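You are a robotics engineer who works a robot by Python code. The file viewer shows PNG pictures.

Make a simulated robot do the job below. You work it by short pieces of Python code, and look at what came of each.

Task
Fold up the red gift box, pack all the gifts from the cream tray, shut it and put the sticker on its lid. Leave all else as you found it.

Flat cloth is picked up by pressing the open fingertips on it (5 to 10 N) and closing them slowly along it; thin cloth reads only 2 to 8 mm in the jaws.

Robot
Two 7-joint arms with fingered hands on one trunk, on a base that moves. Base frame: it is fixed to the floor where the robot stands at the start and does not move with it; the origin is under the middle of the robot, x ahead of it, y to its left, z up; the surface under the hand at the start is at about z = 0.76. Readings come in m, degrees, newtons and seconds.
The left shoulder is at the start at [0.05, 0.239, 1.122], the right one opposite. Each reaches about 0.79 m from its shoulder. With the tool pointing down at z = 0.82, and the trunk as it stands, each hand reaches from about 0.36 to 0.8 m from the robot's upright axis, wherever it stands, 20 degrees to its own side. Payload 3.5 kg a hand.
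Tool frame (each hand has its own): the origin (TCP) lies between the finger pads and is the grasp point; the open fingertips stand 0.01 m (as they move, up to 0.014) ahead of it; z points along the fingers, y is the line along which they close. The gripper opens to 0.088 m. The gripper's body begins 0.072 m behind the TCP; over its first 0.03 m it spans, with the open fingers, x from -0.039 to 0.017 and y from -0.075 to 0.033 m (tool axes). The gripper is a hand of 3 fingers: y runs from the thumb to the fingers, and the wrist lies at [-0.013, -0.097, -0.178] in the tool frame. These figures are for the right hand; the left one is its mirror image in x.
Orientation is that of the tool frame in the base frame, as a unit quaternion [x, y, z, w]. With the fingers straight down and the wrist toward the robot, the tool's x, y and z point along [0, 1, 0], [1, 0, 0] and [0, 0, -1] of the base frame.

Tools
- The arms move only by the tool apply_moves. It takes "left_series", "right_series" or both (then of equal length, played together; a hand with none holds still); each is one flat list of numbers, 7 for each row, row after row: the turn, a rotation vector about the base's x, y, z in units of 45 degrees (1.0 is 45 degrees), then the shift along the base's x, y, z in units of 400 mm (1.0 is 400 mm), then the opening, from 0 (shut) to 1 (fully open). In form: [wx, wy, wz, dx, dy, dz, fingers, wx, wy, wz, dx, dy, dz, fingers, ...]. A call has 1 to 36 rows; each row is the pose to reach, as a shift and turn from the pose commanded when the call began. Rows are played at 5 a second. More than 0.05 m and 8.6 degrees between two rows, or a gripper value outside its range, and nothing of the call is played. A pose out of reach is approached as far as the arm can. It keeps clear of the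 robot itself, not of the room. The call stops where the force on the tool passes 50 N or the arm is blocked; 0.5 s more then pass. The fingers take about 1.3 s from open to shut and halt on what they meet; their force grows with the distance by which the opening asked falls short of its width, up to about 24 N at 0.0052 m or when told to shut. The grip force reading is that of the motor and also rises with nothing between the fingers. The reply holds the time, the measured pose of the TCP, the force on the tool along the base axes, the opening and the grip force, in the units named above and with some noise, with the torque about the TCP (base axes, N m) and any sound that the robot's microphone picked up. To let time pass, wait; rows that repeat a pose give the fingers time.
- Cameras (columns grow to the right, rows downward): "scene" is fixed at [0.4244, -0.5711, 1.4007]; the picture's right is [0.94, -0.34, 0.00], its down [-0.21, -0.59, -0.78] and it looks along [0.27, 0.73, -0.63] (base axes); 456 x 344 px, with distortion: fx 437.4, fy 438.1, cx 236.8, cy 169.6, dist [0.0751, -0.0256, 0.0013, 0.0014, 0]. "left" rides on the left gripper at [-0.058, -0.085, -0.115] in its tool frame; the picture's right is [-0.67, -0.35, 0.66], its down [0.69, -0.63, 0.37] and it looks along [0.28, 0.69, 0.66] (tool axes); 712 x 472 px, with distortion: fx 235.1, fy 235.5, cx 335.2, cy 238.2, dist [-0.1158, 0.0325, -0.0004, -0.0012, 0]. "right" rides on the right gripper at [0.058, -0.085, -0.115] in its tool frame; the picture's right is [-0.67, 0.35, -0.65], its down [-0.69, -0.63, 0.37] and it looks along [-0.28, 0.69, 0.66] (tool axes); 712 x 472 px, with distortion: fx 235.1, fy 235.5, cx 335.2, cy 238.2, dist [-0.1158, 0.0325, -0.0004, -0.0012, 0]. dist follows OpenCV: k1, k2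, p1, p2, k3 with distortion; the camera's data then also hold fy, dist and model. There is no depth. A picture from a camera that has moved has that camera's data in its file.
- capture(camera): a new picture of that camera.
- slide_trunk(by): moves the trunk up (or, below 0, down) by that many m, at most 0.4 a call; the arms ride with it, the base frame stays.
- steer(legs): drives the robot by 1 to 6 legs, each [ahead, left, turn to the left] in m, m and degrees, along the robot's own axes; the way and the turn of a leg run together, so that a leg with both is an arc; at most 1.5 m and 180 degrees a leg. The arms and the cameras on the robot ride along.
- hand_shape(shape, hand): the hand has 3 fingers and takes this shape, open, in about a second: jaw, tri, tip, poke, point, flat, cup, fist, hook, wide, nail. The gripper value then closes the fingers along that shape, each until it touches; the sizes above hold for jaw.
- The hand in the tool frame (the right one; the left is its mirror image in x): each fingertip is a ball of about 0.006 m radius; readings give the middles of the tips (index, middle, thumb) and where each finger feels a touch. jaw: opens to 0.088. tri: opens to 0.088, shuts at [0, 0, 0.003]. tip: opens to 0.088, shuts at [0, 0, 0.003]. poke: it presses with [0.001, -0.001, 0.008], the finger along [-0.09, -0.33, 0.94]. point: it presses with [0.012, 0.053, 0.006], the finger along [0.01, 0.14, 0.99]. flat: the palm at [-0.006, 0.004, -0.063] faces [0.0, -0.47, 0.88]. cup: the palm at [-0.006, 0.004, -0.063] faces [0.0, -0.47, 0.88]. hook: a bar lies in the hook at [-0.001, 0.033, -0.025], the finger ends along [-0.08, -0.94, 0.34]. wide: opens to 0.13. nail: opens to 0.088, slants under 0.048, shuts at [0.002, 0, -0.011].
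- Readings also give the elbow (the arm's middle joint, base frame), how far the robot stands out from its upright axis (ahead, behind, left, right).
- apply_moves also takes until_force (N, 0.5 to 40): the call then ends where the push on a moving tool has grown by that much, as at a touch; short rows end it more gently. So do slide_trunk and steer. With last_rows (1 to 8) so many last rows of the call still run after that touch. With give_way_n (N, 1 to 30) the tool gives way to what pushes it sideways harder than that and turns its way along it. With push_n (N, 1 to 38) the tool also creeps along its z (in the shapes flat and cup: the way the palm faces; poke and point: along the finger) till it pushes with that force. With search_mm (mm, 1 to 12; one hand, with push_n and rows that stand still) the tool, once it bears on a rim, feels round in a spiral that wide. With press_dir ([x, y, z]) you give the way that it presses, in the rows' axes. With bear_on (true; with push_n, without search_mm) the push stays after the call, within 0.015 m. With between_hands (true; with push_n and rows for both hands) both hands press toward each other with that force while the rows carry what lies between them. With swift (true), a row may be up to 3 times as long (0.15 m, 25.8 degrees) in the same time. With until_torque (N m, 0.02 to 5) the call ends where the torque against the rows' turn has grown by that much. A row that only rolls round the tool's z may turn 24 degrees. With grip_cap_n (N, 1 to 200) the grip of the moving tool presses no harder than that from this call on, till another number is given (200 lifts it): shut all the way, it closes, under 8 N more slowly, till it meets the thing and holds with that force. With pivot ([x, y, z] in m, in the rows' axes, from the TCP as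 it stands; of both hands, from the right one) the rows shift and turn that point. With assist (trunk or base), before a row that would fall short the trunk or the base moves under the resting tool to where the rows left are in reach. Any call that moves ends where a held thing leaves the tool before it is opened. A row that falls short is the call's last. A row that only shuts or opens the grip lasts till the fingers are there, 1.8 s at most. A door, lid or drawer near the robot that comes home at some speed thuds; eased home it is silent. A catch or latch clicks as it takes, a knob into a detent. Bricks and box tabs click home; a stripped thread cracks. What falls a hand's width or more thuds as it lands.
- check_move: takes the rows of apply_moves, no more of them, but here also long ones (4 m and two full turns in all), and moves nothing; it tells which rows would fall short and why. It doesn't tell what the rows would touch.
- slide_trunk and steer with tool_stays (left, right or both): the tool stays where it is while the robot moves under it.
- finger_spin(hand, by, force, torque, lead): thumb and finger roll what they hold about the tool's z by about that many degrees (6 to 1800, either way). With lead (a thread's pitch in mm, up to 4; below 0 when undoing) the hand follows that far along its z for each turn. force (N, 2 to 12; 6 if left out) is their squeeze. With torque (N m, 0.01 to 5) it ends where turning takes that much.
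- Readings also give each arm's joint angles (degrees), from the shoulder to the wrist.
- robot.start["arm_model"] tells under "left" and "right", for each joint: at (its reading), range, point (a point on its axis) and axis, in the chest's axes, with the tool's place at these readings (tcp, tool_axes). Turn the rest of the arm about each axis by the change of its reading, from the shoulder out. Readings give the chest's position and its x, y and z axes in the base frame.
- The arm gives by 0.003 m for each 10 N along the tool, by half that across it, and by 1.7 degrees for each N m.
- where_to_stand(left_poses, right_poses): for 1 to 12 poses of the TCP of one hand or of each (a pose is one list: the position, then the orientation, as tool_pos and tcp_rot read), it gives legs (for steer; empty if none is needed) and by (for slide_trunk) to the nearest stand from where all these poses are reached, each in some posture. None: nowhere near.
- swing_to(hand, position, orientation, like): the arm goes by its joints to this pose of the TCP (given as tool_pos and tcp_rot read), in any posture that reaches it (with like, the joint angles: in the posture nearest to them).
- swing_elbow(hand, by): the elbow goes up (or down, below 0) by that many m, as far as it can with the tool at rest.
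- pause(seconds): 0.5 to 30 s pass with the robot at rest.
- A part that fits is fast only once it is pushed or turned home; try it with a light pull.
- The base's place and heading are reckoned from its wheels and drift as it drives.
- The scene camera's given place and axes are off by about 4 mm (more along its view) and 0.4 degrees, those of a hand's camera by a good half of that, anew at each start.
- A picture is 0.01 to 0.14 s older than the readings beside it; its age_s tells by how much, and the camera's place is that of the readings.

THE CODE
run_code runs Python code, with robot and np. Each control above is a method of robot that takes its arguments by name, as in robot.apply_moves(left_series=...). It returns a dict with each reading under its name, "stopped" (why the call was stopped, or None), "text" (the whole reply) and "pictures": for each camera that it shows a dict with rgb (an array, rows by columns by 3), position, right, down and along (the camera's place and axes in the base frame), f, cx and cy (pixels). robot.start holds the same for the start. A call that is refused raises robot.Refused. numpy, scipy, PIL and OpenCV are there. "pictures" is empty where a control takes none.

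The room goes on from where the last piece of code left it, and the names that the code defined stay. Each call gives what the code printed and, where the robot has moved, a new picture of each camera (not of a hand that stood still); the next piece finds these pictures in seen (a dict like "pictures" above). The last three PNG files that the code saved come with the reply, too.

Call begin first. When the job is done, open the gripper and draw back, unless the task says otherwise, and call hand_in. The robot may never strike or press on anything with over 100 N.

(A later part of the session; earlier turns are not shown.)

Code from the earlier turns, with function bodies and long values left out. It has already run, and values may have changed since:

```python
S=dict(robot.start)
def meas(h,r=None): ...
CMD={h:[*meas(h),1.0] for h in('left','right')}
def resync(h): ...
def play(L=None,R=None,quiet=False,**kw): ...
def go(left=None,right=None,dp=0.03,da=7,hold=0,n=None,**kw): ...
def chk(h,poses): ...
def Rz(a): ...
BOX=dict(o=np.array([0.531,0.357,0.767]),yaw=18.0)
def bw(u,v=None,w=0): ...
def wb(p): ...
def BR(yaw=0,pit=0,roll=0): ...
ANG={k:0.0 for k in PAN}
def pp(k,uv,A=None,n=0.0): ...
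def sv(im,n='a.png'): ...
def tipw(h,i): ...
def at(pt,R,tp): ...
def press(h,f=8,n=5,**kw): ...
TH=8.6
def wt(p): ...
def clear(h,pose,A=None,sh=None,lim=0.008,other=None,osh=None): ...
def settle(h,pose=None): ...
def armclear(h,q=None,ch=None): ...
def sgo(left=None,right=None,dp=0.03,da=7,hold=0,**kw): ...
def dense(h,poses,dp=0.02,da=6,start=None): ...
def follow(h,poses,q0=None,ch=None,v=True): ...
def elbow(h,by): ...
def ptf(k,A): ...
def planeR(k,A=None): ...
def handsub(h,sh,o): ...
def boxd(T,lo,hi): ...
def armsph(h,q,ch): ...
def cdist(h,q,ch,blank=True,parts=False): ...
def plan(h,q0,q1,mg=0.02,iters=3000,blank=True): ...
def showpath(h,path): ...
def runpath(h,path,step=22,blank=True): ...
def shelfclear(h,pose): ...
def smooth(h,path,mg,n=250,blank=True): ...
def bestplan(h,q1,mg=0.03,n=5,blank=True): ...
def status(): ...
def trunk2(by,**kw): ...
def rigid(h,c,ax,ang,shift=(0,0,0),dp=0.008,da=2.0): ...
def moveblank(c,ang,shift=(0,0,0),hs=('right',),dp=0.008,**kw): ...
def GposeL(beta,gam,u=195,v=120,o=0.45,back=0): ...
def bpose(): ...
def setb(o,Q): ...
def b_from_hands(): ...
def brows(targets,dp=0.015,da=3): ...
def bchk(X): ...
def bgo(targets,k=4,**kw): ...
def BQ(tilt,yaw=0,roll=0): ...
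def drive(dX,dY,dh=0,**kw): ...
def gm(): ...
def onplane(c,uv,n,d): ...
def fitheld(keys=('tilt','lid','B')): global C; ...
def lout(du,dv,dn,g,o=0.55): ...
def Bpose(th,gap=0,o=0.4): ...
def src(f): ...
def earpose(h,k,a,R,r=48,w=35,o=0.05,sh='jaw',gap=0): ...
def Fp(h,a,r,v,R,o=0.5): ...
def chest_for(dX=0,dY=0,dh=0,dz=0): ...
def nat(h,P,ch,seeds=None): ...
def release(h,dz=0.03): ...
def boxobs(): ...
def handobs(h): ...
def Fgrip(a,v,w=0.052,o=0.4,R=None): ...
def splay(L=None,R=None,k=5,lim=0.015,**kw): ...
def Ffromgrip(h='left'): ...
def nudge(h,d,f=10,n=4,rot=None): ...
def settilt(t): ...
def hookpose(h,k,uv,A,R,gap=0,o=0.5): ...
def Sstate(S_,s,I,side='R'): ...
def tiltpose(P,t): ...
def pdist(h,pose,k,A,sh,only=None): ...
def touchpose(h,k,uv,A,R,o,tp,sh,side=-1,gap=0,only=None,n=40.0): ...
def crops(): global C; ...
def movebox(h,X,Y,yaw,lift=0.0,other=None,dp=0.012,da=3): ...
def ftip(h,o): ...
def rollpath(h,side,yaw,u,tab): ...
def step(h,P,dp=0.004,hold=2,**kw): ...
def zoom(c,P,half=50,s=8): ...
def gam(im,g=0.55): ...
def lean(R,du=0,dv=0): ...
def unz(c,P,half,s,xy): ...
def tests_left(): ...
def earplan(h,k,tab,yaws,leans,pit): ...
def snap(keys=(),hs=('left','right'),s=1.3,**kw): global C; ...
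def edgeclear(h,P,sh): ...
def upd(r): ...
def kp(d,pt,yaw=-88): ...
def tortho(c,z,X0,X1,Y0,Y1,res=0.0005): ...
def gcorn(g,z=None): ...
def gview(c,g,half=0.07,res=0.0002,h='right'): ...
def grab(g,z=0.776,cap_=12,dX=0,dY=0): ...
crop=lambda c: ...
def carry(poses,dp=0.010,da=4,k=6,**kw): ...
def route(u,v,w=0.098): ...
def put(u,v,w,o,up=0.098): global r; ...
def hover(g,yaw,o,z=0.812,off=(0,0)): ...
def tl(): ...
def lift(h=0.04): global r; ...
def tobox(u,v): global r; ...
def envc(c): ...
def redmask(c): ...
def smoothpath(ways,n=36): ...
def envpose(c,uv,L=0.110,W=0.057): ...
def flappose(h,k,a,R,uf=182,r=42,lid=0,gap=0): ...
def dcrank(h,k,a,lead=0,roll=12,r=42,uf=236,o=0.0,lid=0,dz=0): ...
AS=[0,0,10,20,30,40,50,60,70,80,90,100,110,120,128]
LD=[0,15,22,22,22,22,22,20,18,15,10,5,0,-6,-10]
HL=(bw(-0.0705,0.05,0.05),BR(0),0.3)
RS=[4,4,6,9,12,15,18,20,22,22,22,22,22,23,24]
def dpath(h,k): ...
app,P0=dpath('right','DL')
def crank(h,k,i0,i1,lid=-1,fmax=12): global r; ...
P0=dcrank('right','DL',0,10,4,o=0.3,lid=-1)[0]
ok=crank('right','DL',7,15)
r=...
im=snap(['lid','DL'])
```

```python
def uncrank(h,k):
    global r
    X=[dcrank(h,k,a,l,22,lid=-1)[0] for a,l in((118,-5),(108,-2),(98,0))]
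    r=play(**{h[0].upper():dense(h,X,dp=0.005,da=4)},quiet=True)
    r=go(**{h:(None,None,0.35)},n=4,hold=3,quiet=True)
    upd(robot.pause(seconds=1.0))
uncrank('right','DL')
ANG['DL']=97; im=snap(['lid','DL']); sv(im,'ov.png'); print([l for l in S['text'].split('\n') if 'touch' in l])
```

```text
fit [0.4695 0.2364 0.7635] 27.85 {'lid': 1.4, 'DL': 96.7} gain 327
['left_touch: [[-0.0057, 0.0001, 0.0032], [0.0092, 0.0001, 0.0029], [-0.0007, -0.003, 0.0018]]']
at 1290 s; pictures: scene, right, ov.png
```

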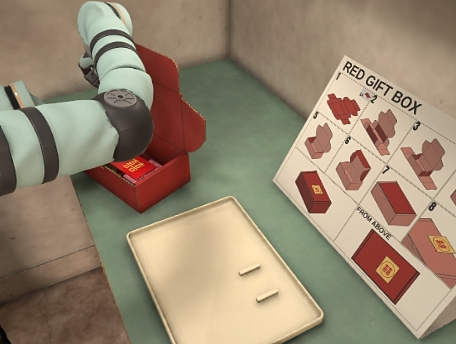

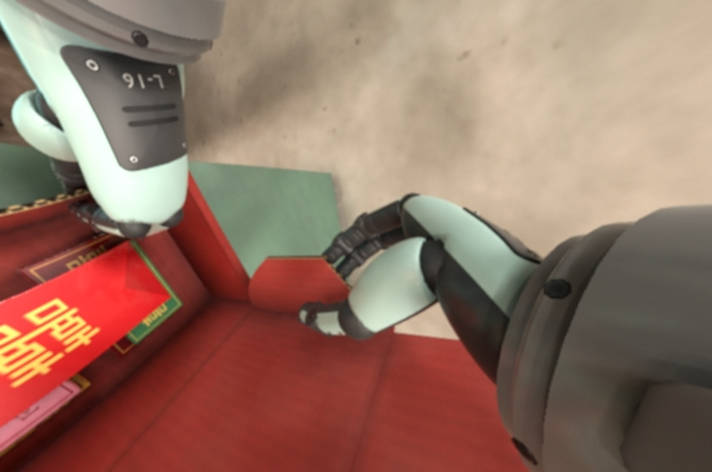

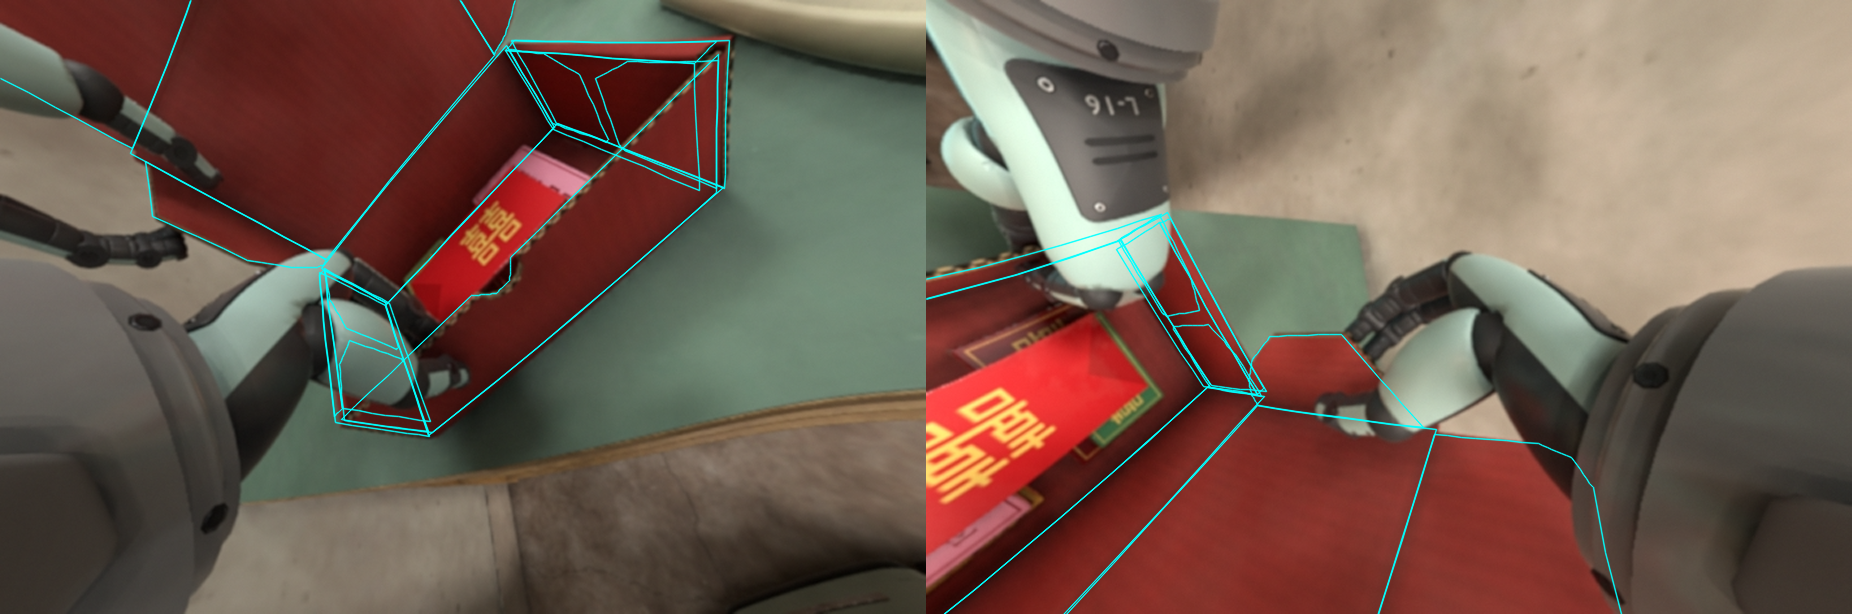

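```python
resync('right'); p,R,o=CMD['right']
X=[(p+R.apply([0,0,-0.045]),R,o),(bw(-0.02,0.02,0.24),BR(80,0,-10),0.3),(bw(-0.06,-0.15,0.22),BR(50),0.3),(bw(-0.10,-0.20,0.16),BR(20),0.3)]
print([c_ for c_ in [clear('right',P,None,'jaw',other=HL,osh='jaw',lim=0.004) for P in dense('right',X)] if c_]); follow('right',X)
splay(R=dense('right',X,dp=0.018),k=8,quiet=True)
r=play(L=[tuple(CMD['left'])]*4,push_n=1.5,press_dir=[0,0,-1],quiet=True); resync('left')
go(left=(None,None,0.35),hold=3,quiet=True)
sgo(left=(bw(-0.075,0.05,0.12),BR(0),0.35),dp=0.012,quiet=True)
sgo(left=(bw(-0.10,0.10,0.20),BR(-25),0.3),quiet=True); status()
```

```text
[]
   [ 86.  35. -59.  83. 104. -67. -22.] marg 58 elb [ 0.45 -0.07  1.11] (0.242, 0.402)
   [ 87.  49. -61.  99. 107. -70.   8.] marg 45 elb [ 0.47 -0.14  1.14] (0.276, 0.469)
   [ 74.  81. -59. 120. 104. -61.  29.] marg 24 elb [ 0.44 -0.31  1.16] (0.272, 0.642)
   [ 64.  90. -63. 136.  72. -64.  77.] marg 8 elb [ 0.41 -0.35  1.16] (0.212, 0.688)
left [0.372 0.225 0.963] [  61.   40.  -39.  126.   86. -116.   86.] {'unit': 0.188, 'wall': 0.091, 'floor': 0.942, 'base': 0.667, 'torso': 0.17, 'blank': 0.159}
right [ 0.469 -0.058  0.923] [ 63.  90. -61. 137.  72. -66.  79.] {'unit': 0.046, 'wall': 0.641, 'floor': 0.913, 'base': 0.639, 'torso': 0.217, 'blank': 0.12}
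at 1303 s; pictures: scene, right, left
```

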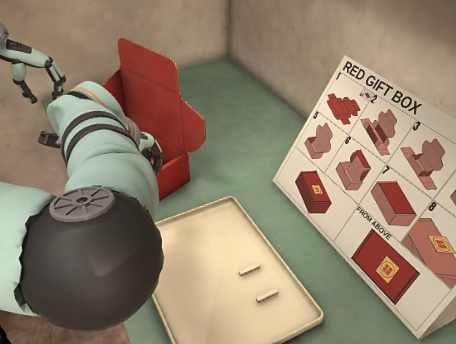

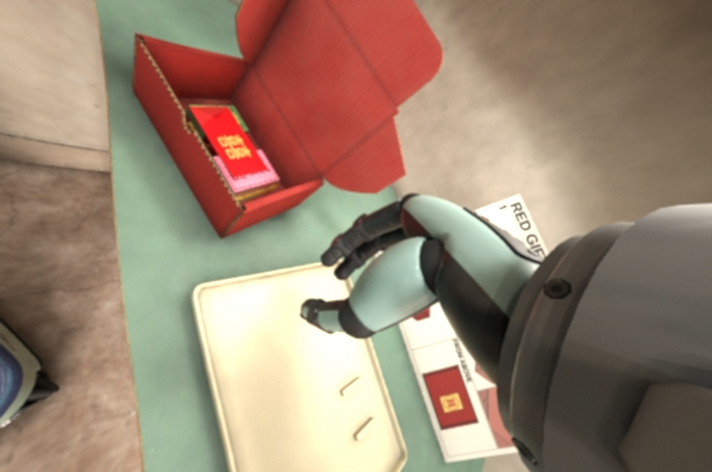

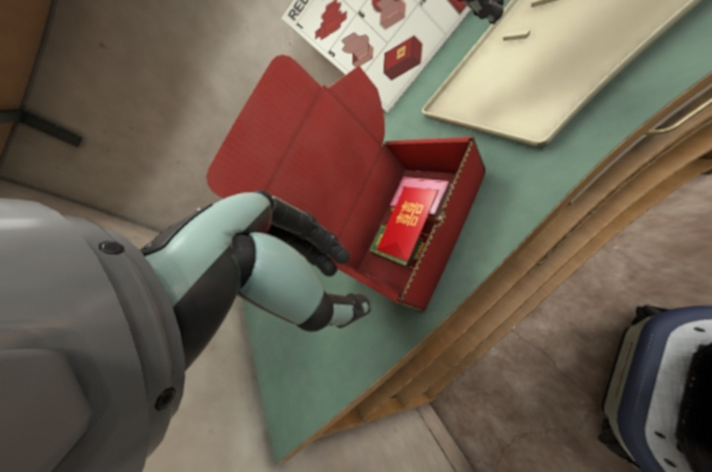

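```python
elbow('right',-0.15)
drive(0.012,-0.042,-5.4); status()
im=snap(['lid','DL']); sv(im,'ov.png'); print(wt(BOX['o']),BOX['yaw']-TH)
HR=(bw(-0.0705,-0.05,0.05),BR(0),0.3); HRa=(bw(-0.0705,-0.05,0.11),BR(0),0.3)
follow('right',[(bw(-0.08,-0.1,0.15),BR(8),0.3),HRa,HR])
app,P0=dpath('left','DR'); app=[(bw(-0.08,0.06,0.25),BR(-40),0.3)]+app
print([c_ for c_ in [clear('left',P,None,'jaw',other=HR,osh='jaw') for P in dense('left',app)] if c_])
CR=[dcrank('left','DR',a,l,ro) for a,l,ro in zip(AS,LD,RS)]
print([(a,{k:v for k,v in clear('left',P,A,'jaw',other=HR,osh='jaw').items() if k not in('DR:index','DR:middle','DR:thumb')}) for a,(P,A) in zip(AS,CR)])
follow('left',app+[P0]+[c_[0] for c_ in CR[2::3]])
```

```text
t=1304.2 stop=None
 r p=[0.471, 0.0122, 0.9233] F=[-0.6, 0.1, -0.8] M=[-0.01, -0.01, 0.01] op=0.0278 gf=0.2 elb=[0.3926, -0.3445, 1.024]
  stops so far: 2
[30.0, 66.6, -17.1, 135.2, 81.3, -95.6, 70.6] (0.161, 0.691)
None robot [-0.012 -0.047] 17.5 ['stops so far: 2']
left [0.404 0.147 0.963] [  61.   40.  -39.  126.   86. -116.   86.] {'unit': 0.189, 'wall': 0.15, 'floor': 0.943, 'base': 0.667, 'torso': 0.171, 'blank': 0.161}
right [ 0.473 -0.145  0.923] [ 30.  67. -17. 135.  81. -96.  71.] {'unit': 0.109, 'wall': 0.731, 'floor': 0.914, 'base': 0.64, 'torso': 0.216, 'blank': 0.151}
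fit [0.4673 0.2358 0.7635] 29.43 {'lid': -0.2, 'DL': 99.0} gain 693
[0.49735176 0.16326115 0.7635    ] 20.831920686505974
   [  59.   35.  -46.  120.   74. -120.  102.] marg 24 elb [ 0.43 -0.22  0.99] (0.125, 0.581)
   [  60.   25.  -53.  110.   65. -123.  112.] marg 34 elb [ 0.41 -0.17  0.97] (0.105, 0.523)
   [  56.   25.  -59.  105.   54. -111.  107.] marg 39 elb [ 0.4  -0.18  0.95] (0.085, 0.523)
[]
[(0, {}), (0, {}), (10, {}), (20, {}), (30, {}), (40, {}), (50, {}), (60, {}), (70, {}), (80, {}), (90, {}), (100, {}), (110, {}), (120, {}), (128, {})]
   [  62.   48.  -29.  123.   99. -112.   70.] marg 21 elb [0.1  0.45 1.04] (0.278, 0.13)
   [  67.   37.  -29.  106.   94. -110.   55.] marg 38 elb [0.15 0.41 1.04] (0.249, 0.173)
   [  82.   16.  -44.   85.   76. -111.   75.] marg 39 elb [0.23 0.31 1.07] (0.248, 0.289)
   [  89.    7.  -46.   62.   66. -107.   84.] marg 30 elb [0.26 0.26 1.09] (0.267, 0.345)
   [ 91.   5. -47.  53.  63. -99.  79.] marg 28 elb [0.26 0.25 1.1 ] (0.272, 0.356)
   [ 87.   5. -50.  53.  59. -94.  78.] marg 28 elb [0.26 0.25 1.08] (0.251, 0.353)
   [ 84.  10. -49.  60.  64. -86.  54.] marg 33 elb [0.25 0.28 1.07] (0.244, 0.322)
   [ 80.  17. -50.  71.  72. -79.  22.] marg 40 elb [0.23 0.31 1.06] (0.236, 0.285)
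   [ 76.  23. -48.  78.  83. -74. -11.] marg 46 elb [0.21 0.34 1.04] (0.229, 0.251)
   [ 74.  25. -44.  74. 100. -78. -35.] marg 48 elb [0.2  0.36 1.04] (0.228, 0.238)
   [ 74.  25. -41.  68. 112. -86. -53.] marg 48 elb [0.2  0.36 1.04] (0.228, 0.237)
at 1306 s; pictures: scene, right, left, ov.png
```

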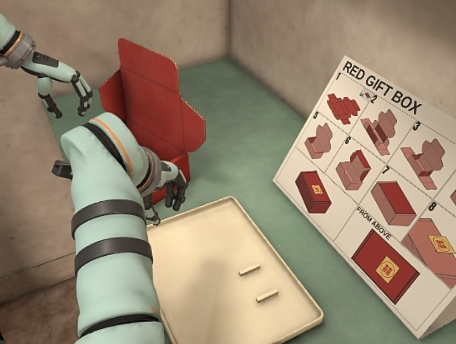

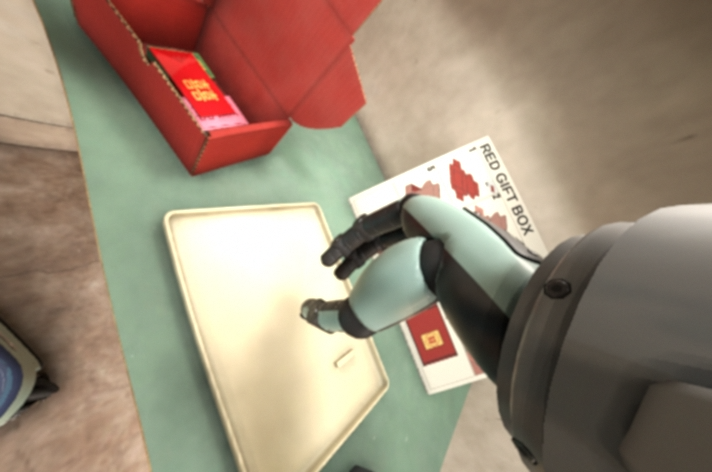

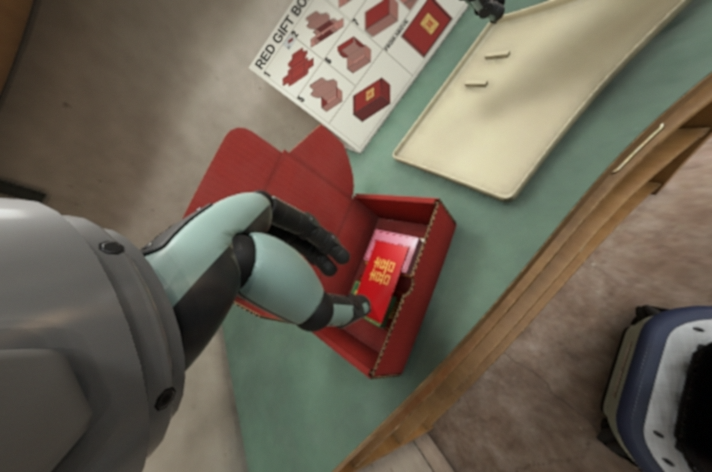

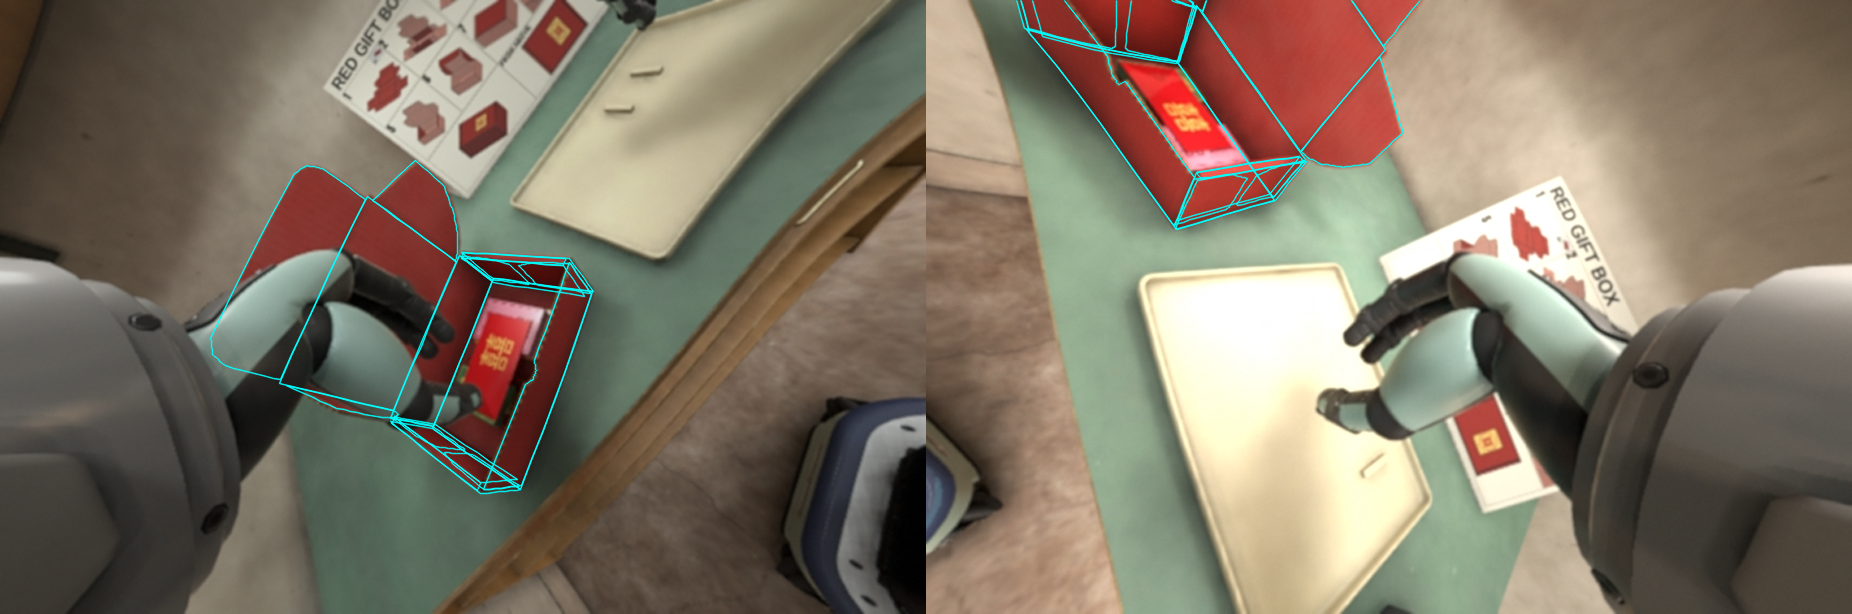

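```python
sgo(left=app[0],quiet=True)
splay(R=dense('right',[(bw(-0.08,-0.1,0.15),BR(8),0.3),HRa],dp=0.02),k=8,quiet=True); settle('right')
go(right=HR,dp=0.012,until_force=5,quiet=True); settle('right')
go(right=(None,None,0.0),hold=3,grip_cap_n=200)
r=press('right',14,n=8,press_dir=[0,0,-1]); print(wb(meas('right')[0]))
r=chk('left',app[1:]+[P0]+[c_[0] for c_ in CR[2::3]])
```

```text
t=1318.6 stop=None
 r p=[0.4315, 0.1594, 0.8125] F=[-0.8, 0.7, 0.5] M=[0.05, -0.04, 0.06] op=0.0 gf=23.6 elb=[0.4024, -0.1805, 0.9536]
  right_touch: [[0.0048, 0.0002, 0.003], [-0.0107, -0.0009, 0.0025], [0.0001, -0.0022, 0.0017]] | right joints allow a turn about the tool's z of: [50.0, -220.0] | stops so far: 2
t=1320.4 stop=None
 r p=[0.4345, 0.1602, 0.8117] F=[0.9, -1.2, 14.0] M=[-0.01, 0.02, 0.03] op=0.0 gf=24.1 elb=[0.4012, -0.1813, 0.9476]
  right_touch: [[0.0055, -0.0005, 0.0026], [-0.0113, -0.0017, 0.003], [-0.0001, -0.0041, 0.0024]] | right joints allow a turn about the tool's z of: [60.0, -230.0] | stops so far: 2
[-0.06575488 -0.04970025  0.0482    ]
every row is in reach
left fingertips at the last pose, as now bent (base frame): [[0.534, 0.173, 0.928], [0.546, 0.173, 0.935], [0.537, 0.212, 0.932]]
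at 1320 s; pictures: scene, right, left
```

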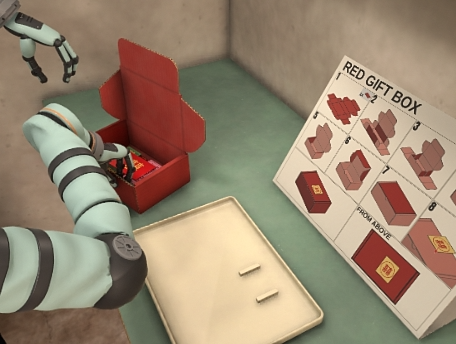

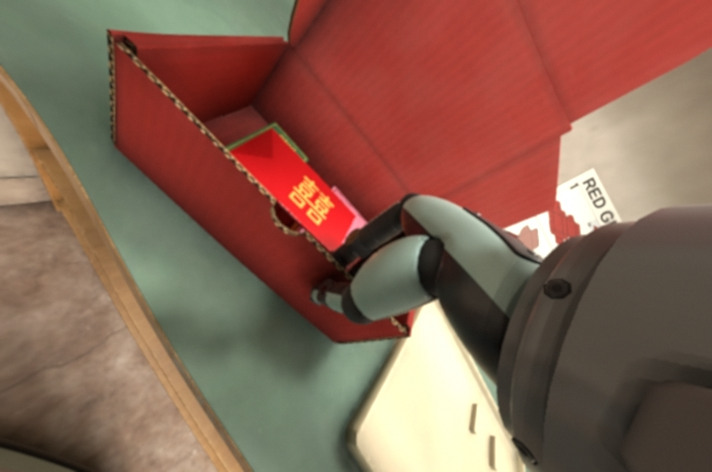

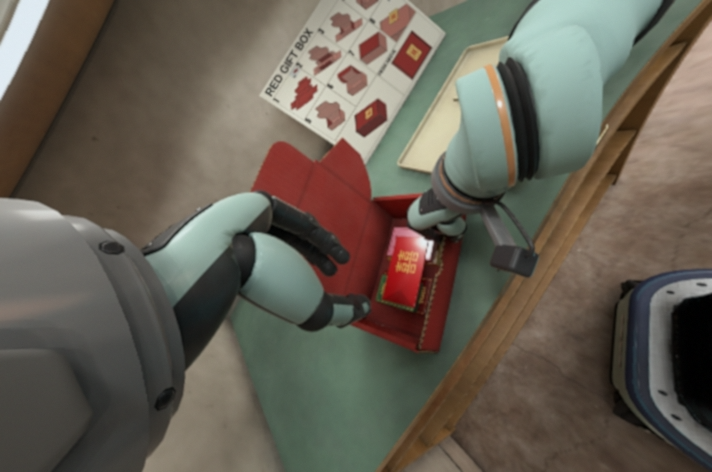

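```python
im=snap(['lid']); app,P0=dpath('left','DR')
splay(L=dense('left',app,dp=0.02),k=8); settle('left'); upd(robot.pause(seconds=0.5))
im=snap(['lid']); sv(im,'ov.png'); print(wb(meas('left')[0]),S['right_wrist_force'])
```

```text
fit [0.469  0.2334 0.7635] 29.49 {'lid': -0.9} gain 1299
t=1325.4 stop=None
 l p=[0.6031, 0.1442, 0.9732] F=[1.0, -0.6, 0.9] M=[-0.02, -0.01, -0.03] op=0.0257 gf=0.0 elb=[0.2615, 0.244, 1.0976]
  right_touch: [[0.0049, -0.0006, 0.0028], [-0.0109, -0.0009, 0.0031], [-0.0016, -0.0031, 0.0019]] | left joints allow a turn about the tool's z of: [70.0, -30.0] | stops so far: 2
{'left': (0.276, 0.361)}
fit [0.4685 0.2339 0.7635] 29.55 {'lid': 0.7} gain 547
[ 0.07571541 -0.14111463  0.2083    ] [0.0, 2.4, 12.3]
at 1327 s; pictures: scene, left, ov.png
```

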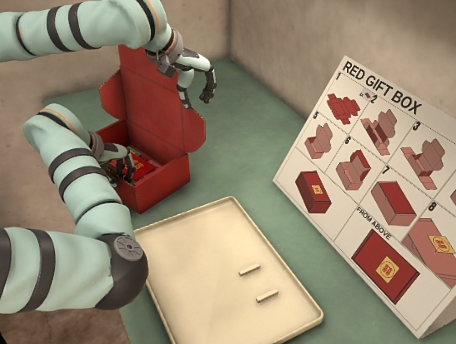

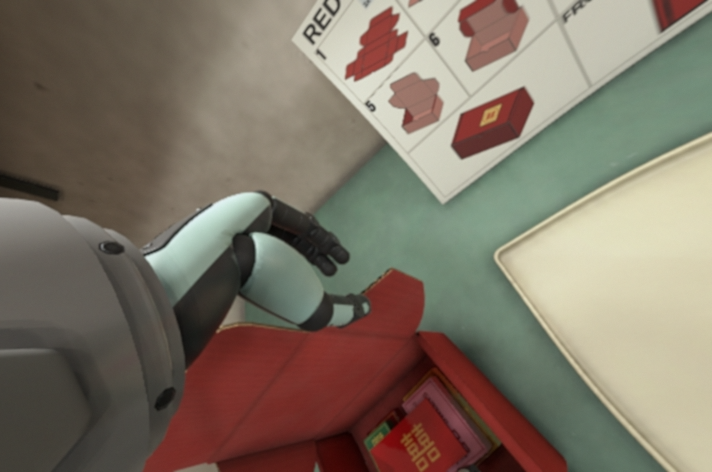

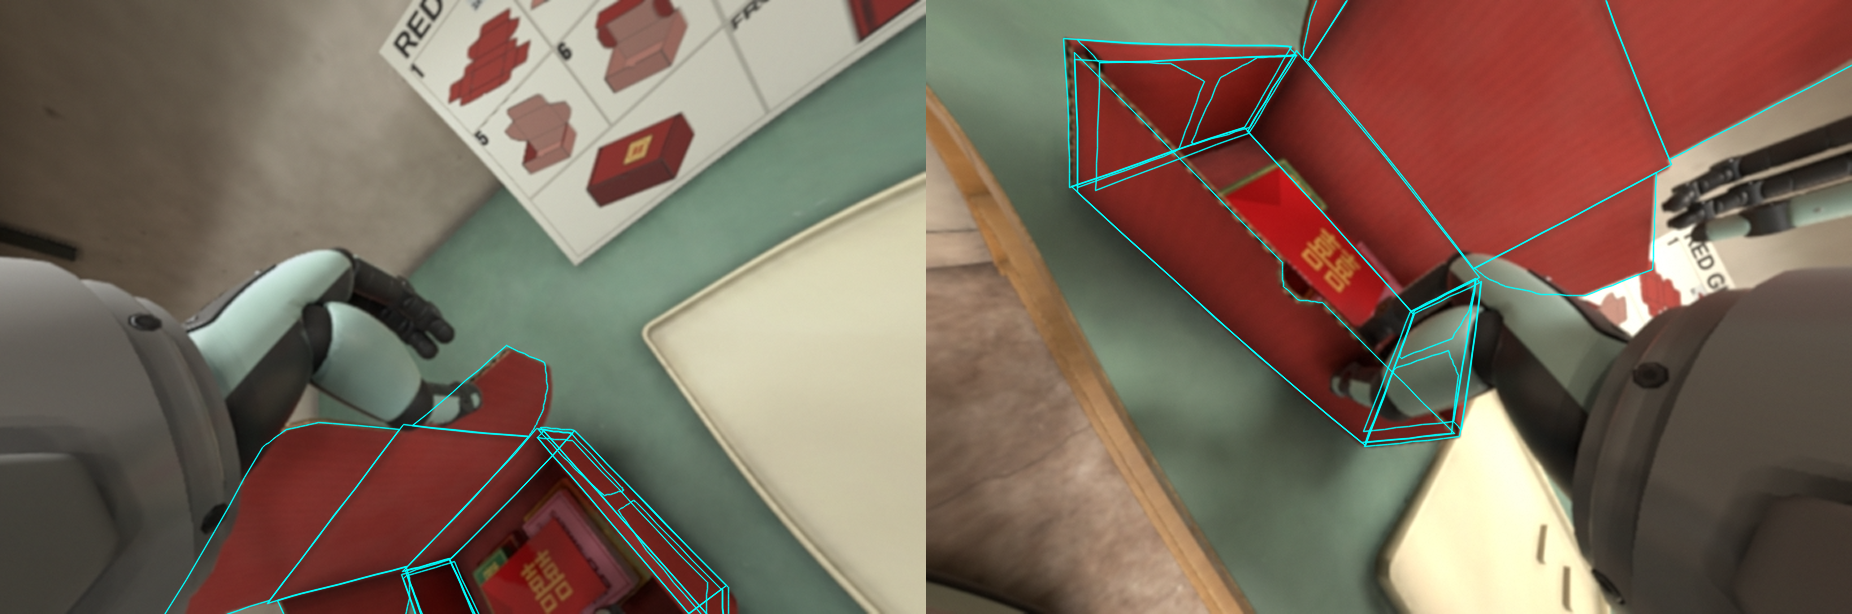

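```python
P0=dcrank('left','DR',0,10,4,o=0.3,lid=0)[0]
r=go(left=P0,dp=0.008,until_force=3,quiet=True); settle('left')
r=go(left=(None,None,0.0),hold=3,grip_cap_n=200)
ok=crank('left','DR',1,15,lid=0,fmax=8)
if ok:
    r=robot.pause(seconds=4); upd(r); print(Rz(-BOX['yaw']).apply(r['left_mean force']))
ANG['DR']=127; im=snap(['lid','DR']); sv(im,'ov.png')
```

```text
t=1332.2 stop=None
 l p=[0.6029, 0.1514, 0.9336] F=[-0.4, 0.0, 0.4] M=[0.02, -0.03, 0.03] op=0.0001 gf=24.1 elb=[0.2529, 0.2477, 1.0769]
  left_touch: [[-0.0051, 0.0003, 0.0034], [0.0096, -0.0012, 0.0011], [0.0002, -0.003, 0.0025]] | right_touch: [[0.0052, 0.0, 0.0028], [-0.0062, 0.0, 0.0043], [0.0008, -0.0026, 0.0007]] | left joints allow a turn about the tool's z of: [60.0, -30.0] | stops so far: 2
0 F [-0.   1.6  0. ] M [-0.05  0.02  0.07] op 0.0001 err [-1. -1. -0.] | hold [-0.5 -2.  12.9] None
10 F [-0.2  1.6 -0.1] M [-0.    0.01  0.1 ] op 0.0001 err [-1. -0.  0.] | hold [-0.6  0.1 14.4] None
20 F [-0.4  1.   0.6] M [-0.05  0.03  0.16] op 0.0001 err [-1. -1.  0.] | hold [ 0.6  0.1 13.6] None
30 F [-1.5 -0.2  1.4] M [-0.08  0.09  0.18] op 0.0001 err [-1. -0.  1.] | hold [ 0.4 -0.9 13.7] None
40 F [-0.8  0.7  0.7] M [-0.12  0.08  0.14] op 0.0001 err [-1. -0.  1.] | hold [ 0.4 -0.6 13. ] None
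50 F [-1.4  1.5  1.8] M [-0.05  0.09  0.19] op 0.0001 err [ 1. -0.  1.] | hold [ 2.1 -0.  13.4] None
60 F [-1.9  0.9  0.2] M [-0.09  0.09  0.14] op 0.0001 err [-1. -0. -1.] | hold [ 1.  -0.9 14.5] None
70 F [-1.5 -0.3  0. ] M [-0.11  0.11  0.13] op 0.0001 err [-2. -1. -0.] | hold [ 1.5 -1.3 13.2] None
80 F [-0.6  1.  -0.1] M [-0.05  0.13  0.13] op 0.0001 err [-1. -2.  0.] | hold [ 0.6 -1.2 13.5] None
90 F [-0.7 -1.1  0.4] M [-0.08  0.09  0.06] op 0.0001 err [-0. -0. -1.] | hold [-0.1 -1.  13.9] None
100 F [-1.4 -0.7  0. ] M [-0.11  0.09  0.06] op 0.0001 err [-0. -1. -1.] | hold [ 0.7 -1.3 13.8] None
110 F [-0.4 -0.6  0.1] M [-0.06  0.06  0.02] op 0.0001 err [-0. -2.  0.] | hold [-0.7 -1.9 13.2] None
120 F [-0.8 -2.   0.2] M [-0.04  0.08 -0.02] op 0.0001 err [-1. -0. -0.] | hold [ 1.7  0.  13.6] None
128 F [-0.9 -4.3  0.3] M [-0.04  0.06 -0.01] op 0.0001 err [ 0. -2.  0.] | hold [ 1.4 -0.3 14.1] None
[-0.32465628 -3.65521522  0.14      ]
fit [0.4681 0.2361 0.7635] 30.06 {'lid': 1.3, 'DR': 129.4} gain 1349
at 1350 s; pictures: scene, left, ov.png
```

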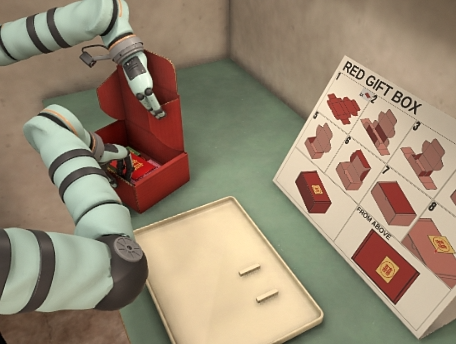

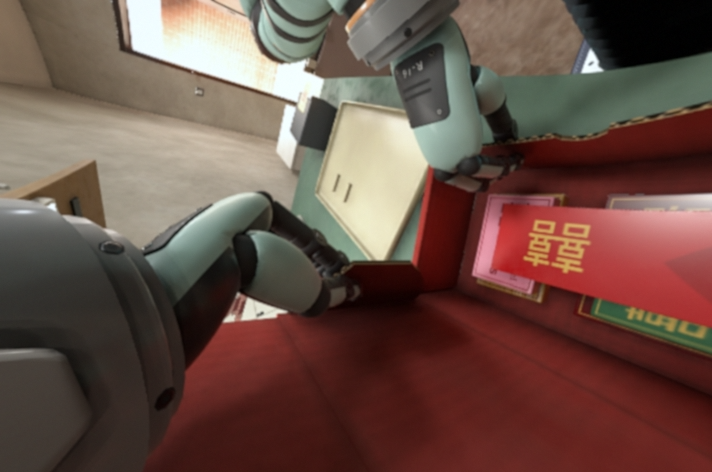

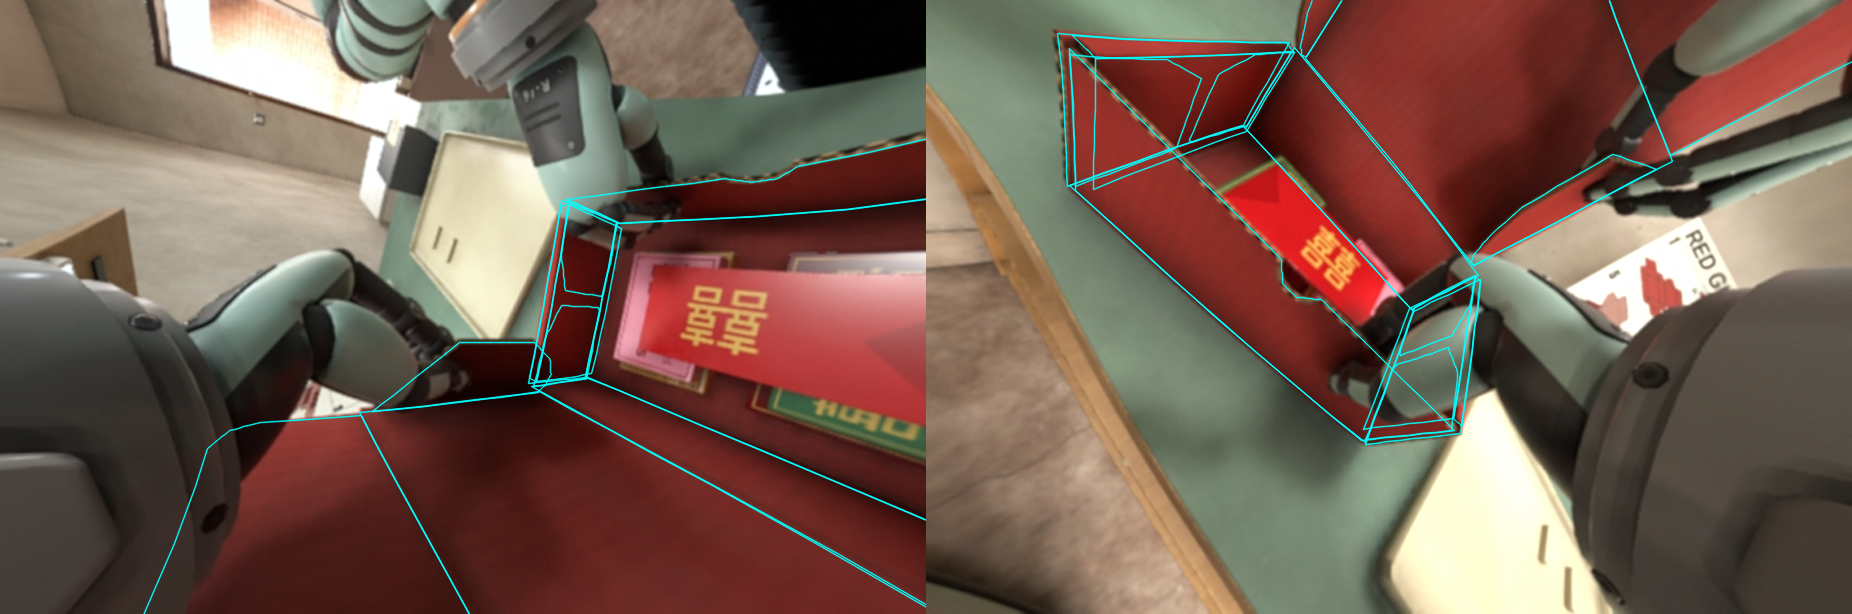

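```python
uncrank('left','DR')
resync('left'); p,R,o=CMD['left']; ANG['DR']=97
X=[(p+R.apply([0,0,-0.045]),R,o),(bw(-0.04,-0.01,0.245),BR(-75,0,10),0.3),(bw(-0.06,0.06,0.25),BR(-45),0.3)]
print([c_ for c_ in [clear('left',P,None,'jaw',other=HR,osh='jaw',lim=0.004) for P in dense('left',X)] if c_]); follow('left',X)
splay(L=dense('left',X,dp=0.018),k=8,quiet=True); upd(robot.pause(seconds=0.5))
im=snap(['lid','DR','DL']); sv(im,'ov.png')
```

```text
[]
   [ 76.  28. -44.  83.  97. -80. -19.] marg 51 elb [0.2  0.37 1.06] (0.249, 0.225)
   [ 76.  45. -45. 105. 100. -87.  22.] marg 39 elb [0.15 0.43 1.09] (0.296, 0.154)
   [ 73.  60. -45. 118.  98. -88.  57.] marg 26 elb [0.08 0.47 1.11] (0.333, 0.105)
fit [0.4677 0.2368 0.7635] 30.12 {'lid': 0.3, 'DR': 99.5, 'DL': 96.1} gain 1243
at 1361 s; pictures: scene, left, ov.png
```

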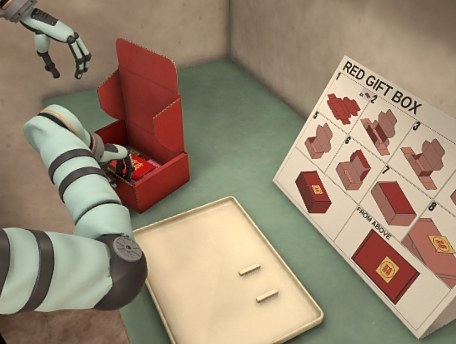

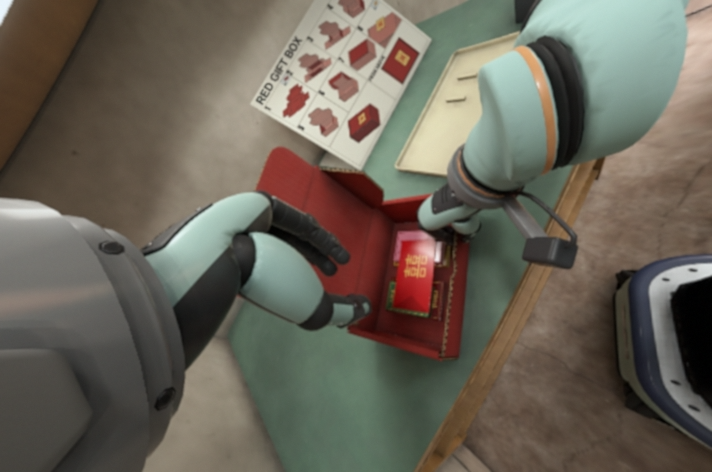

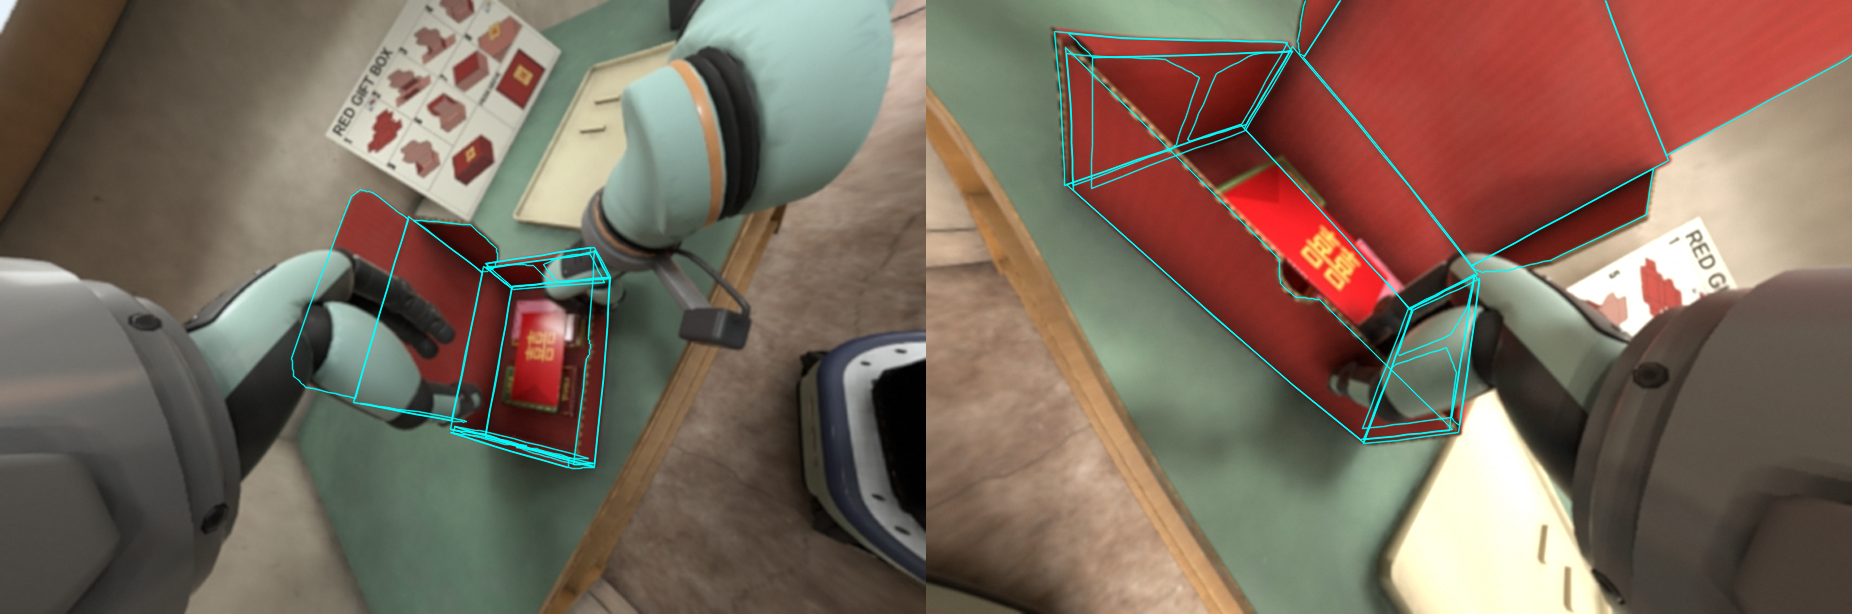

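```python
def wallpress(dz=0,u=-0.015,pit=-48,o=0.35,yaw=80):
    R=BR(yaw,pit); return (at(bw(u,-0.1062,0.0755+0.006+dz),R,ftip('right',o)),R,o)
def tcrank(t,lid,lead,o=0.0,dz=0,v=0.0,r=46):
    A=dict(ANG,lid=lid,T=t); R=BR(0,-(lid+ANG['B']-90+t+lead)); p=bw(pp('T',(277.2+r,v*1000),A,-1.5))
    return (at(p,R,np.array([0,0,0.003]))+R.apply([0,0,-dz]),R,o),A
TS=[0,4,10,17,25,35,45,55,65,75,85,94,101]; TLD=[0,1,1,0,-2,-4,-6,-8,-10,-12,-14,-15,-15]; TLE=[15,22,23,22,20,16,12,6,0,-4,-8,-12,-15]
WP=wallpress()
print(pp('sR',(0,-186),None,-3)*1000,pp('sR',(0,-182.5),None,-3)*1000,pp('sR',(0,-190),None,-3)*1000)
for a,t in((0,0),(-15,100),(30,90),(60,107),(75,100),(90,90)):
    print(a,clear('right',WP,dict(ANG,lid=a+2,T=t),'jaw',lim=0.006))
RW=[(bw(-0.075,-0.05,0.115),BR(0),0.35),(bw(-0.06,-0.14,0.125),BR(45,-20),0.35),(bw(-0.015,-0.14,0.11),BR(80,-48),0.35),wallpress(0.012)]
follow('right',RW+[WP]); print([c_ for c_ in [clear('right',P,None,'jaw',other=CMD['left'],lim=0.005) for P in dense('right',RW[1:],start=RW[0])] if c_])
LA=[(bw(-0.02,0.02,0.31),BR(-15,-13),0.3),tcrank(0,0,15,0.3,0.04)[0]]
print([c_ for c_ in [clear('left',P,None,'jaw',other=WP,lim=0.005) for P in dense('left',LA)] if c_])
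TC=[tcrank(*x) for x in zip(TS,TLD,TLE)]
print([(a,{k:v for k,v in clear('left',P,A,'jaw',other=WP,osh='jaw').items() if k not in('T:index','T:middle','T:thumb')}) for a,(P,A) in zip(TS,TC)])
follow('left',LA+[c_[0] for c_ in TC[::2]])
```

```text
[   0.    -105.816   76.08 ] [   0.    -109.316   76.08 ] [   0.    -101.816   76.08 ]
0 {'SR:index': 4, 'SR:middle': 3, 'sR:index': 3, 'sR:middle': 3, 'IR:index': 3, 'IR:middle': 4}
-15 {'SR:index': 4, 'SR:middle': 3, 'sR:index': 3, 'sR:middle': 3, 'IR:index': 3, 'IR:middle': 4}
30 {'SR:index': 4, 'SR:middle': 3, 'sR:index': 3, 'sR:middle': 3, 'IR:index': 3, 'IR:middle': 4}
60 {'SR:index': 4, 'SR:middle': 3, 'sR:index': 3, 'sR:middle': 3, 'IR:index': 3, 'IR:middle': 4, 'DR:index': 3, 'DR:middle': 4}
75 {'lid:index': -1, 'lid:middle': 2, 'SR:index': 4, 'SR:middle': 3, 'sR:index': 3, 'sR:middle': 3, 'IR:index': 3, 'IR:middle': 4, 'DR:index': -1, 'DR:middle': 2}
90 {'lid:index': 5, 'SR:index': 4, 'SR:middle': 3, 'sR:index': 3, 'sR:middle': 3, 'IR:index': 3, 'IR:middle': 4, 'DR:index': 5}
   [  60.   24.  -52.  111.   66. -124.  112.] marg 33 elb [ 0.41 -0.17  0.97] (0.102, 0.525)
   [ 48.  58. -48. 117.  62. -44.  32.] marg 27 elb [ 0.42 -0.35  1.02] (0.148, 0.67)
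   [ 46.  39. -34.  71. 156. -70. -71.] marg 8 elb [ 0.4  -0.28  0.95] (0.071, 0.688)
   [ 44.  35. -34.  68. 154. -70. -74.] marg 10 elb [ 0.4  -0.26  0.94] (0.04, 0.673)
   [ 44.  34. -34.  66. 155. -71. -76.] marg 9 elb [ 0.39 -0.26  0.93] (0.028, 0.673)
[]
[]
[(0, {}), (4, {}), (10, {}), (17, {}), (25, {}), (35, {}), (45, {}), (55, {}), (65, {}), (75, {}), (85, {}), (94, {}), (101, {})]
   [  88.   53.  -55.  118.   84. -104.  103.] marg 26 elb [0.14 0.44 1.16] (0.36, 0.141)
   [  92.   40.  -60.   93.   76. -106.  106.] marg 51 elb [0.19 0.4  1.15] (0.339, 0.195)
   [  89.   39.  -62.   92.   70. -101.  105.] marg 52 elb [0.19 0.4  1.13] (0.318, 0.196)
   [  84.   41.  -67.  105.   48. -104.  118.] marg 39 elb [0.18 0.41 1.11] (0.286, 0.182)
   [  81.   40.  -70.  108.   36. -106.  123.] marg 36 elb [0.17 0.41 1.09] (0.262, 0.181)
   [  79.   39.  -74.  109.   25. -108.  128.] marg 35 elb [0.17 0.41 1.08] (0.236, 0.182)
   [  78.   39.  -76.  107.   19. -108.  131.] marg 37 elb [0.17 0.41 1.07] (0.215, 0.184)
   [  75.   37.  -81.  104.    8. -109.  136.] marg 36 elb [0.17 0.4  1.05] (0.174, 0.19)
   [  73.   34.  -85.   99.   -2. -111.  142.] marg 30 elb [0.17 0.39 1.03] (0.133, 0.198)
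at 1361 s; pictures: none, as the robot has not moved
```

```python
for pit,o,yaw in((-35,0.85,80),(-38,0.9,85),(-30,1.0,85),(-40,0.8,85)):
    WP=wallpress(0,-0.015,pit,o,yaw); WP=(WP[0]+[0,0,-0.002],WP[1],WP[2])
    print(pit,o,yaw,[{k:v for k,v in clear('right',WP,dict(ANG,lid=a+2,T=t),'jaw',lim=0.006).items() if k[:2] in('li','DR','ta','T:')} for a,t in((45,90),(60,107),(70,100),(80,100),(90,90))],wt(tipw2:=WP[0]+WP[1].apply([0,-0.007-0.044*o,0.002])).round(3))
    q=follow('right',RW[:2]+[WP],v=False); print(q.round(),armclear('right',q))
```

```text
-35 0.85 80 [{}, {}, {'lid:middle': 6, 'DR:index': 4, 'DR:middle': 5}, {'lid:index': 2, 'lid:middle': 4, 'DR:index': 2, 'DR:middle': 4}, {'lid:index': 4, 'lid:middle': 6, 'DR:index': 4, 'DR:middle': 6}] [ 0.535 -0.012  0.793]
[ 48.  41. -42.  72. 147. -64. -69.] (0.049, 0.681)
-38 0.9 85 [{}, {}, {'DR:index': 6}, {'lid:index': 3, 'lid:middle': 4, 'DR:index': 3, 'DR:middle': 4}, {'lid:index': 5, 'lid:middle': 6, 'DR:index': 5, 'DR:middle': 6}] [ 0.542 -0.011  0.787]
[ 50.  38. -41.  62. 154. -75. -72.] (0.039, 0.681)
-30 1.0 85 [{}, {}, {'DR:index': 5, 'DR:middle': 6}, {'lid:index': 3, 'lid:middle': 4, 'DR:index': 3, 'DR:middle': 4}, {'lid:index': 5, 'lid:middle': 6, 'DR:index': 5, 'DR:middle': 6}] [ 0.546 -0.025  0.793]
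[ 53.  42. -46.  68. 147. -71. -66.] (0.06, 0.677)
-40 0.8 85 [{}, {}, {'DR:index': 5, 'DR:middle': 5}, {'lid:index': 3, 'lid:middle': 4, 'DR:index': 3, 'DR:middle': 4}, {'lid:index': 4, 'lid:middle': 5, 'DR:index': 4, 'DR:middle': 5}] [ 0.539 -0.003  0.79 ]
[ 49.  37. -40.  61. 155. -76. -73.] (0.036, 0.679)
at 1361 s; pictures: none, as the robot has not moved
```

```python
def wallpress(dz=0,u=-0.010,pit=-32,o=0.85,yaw=80):
    R=BR(yaw,pit); return (at(bw(u,-0.1066,0.0755+0.006+dz),R,ftip('right',o)),R,o)
r=play(R=[tuple(CMD['right'])]*4,push_n=1.5,press_dir=[0,0,-1],quiet=True); resync('right')
go(right=(None,None,0.35),hold=3,quiet=True)
sgo(right=(CMD['right'][0]+[0,0,0.065],BR(0),0.35),dp=0.012,quiet=True)
im=snap(['lid'])
X=[(bw(-0.06,-0.14,0.125),BR(45,-15),0.5),wallpress(0.035),wallpress(0.008)]
print([c_ for c_ in [clear('right',P,None,'jaw',other=CMD['left'],lim=0.005) for P in dense('right',X)] if c_])
splay(R=dense('right',X,dp=0.015),k=8); settle('right'); upd(robot.pause(seconds=0.5))
im=snap(['lid']); sv(im,'ov.png'); print([(wb(tipw('right',i))*1000).round(1) for i in range(3)])
```

```text
fit [0.4679 0.2368 0.7635] 29.76 {'lid': 0.7} gain 116
[]
t=1371.1 stop=None
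 r p=[0.5247, 0.1033, 0.8321] F=[0.4, -0.7, -0.5] M=[0.0, -0.01, 0.02] op=0.0753 gf=0.0 elb=[0.4075, -0.2807, 0.9574]
  right joints allow a turn about the tool's z of: [40.0, -190.0] | stops so far: 2
{'right': (0.068, 0.678)}
fit [0.4671 0.2369 0.7635] 29.91 {'lid': 0.0} gain 114
[array([ -18.8, -105.4,   87.2]), array([  -3.4, -107.9,   87.2]), array([ -25.4, -180. ,   42. ])]
at 1373 s; pictures: scene, right, ov.png
```

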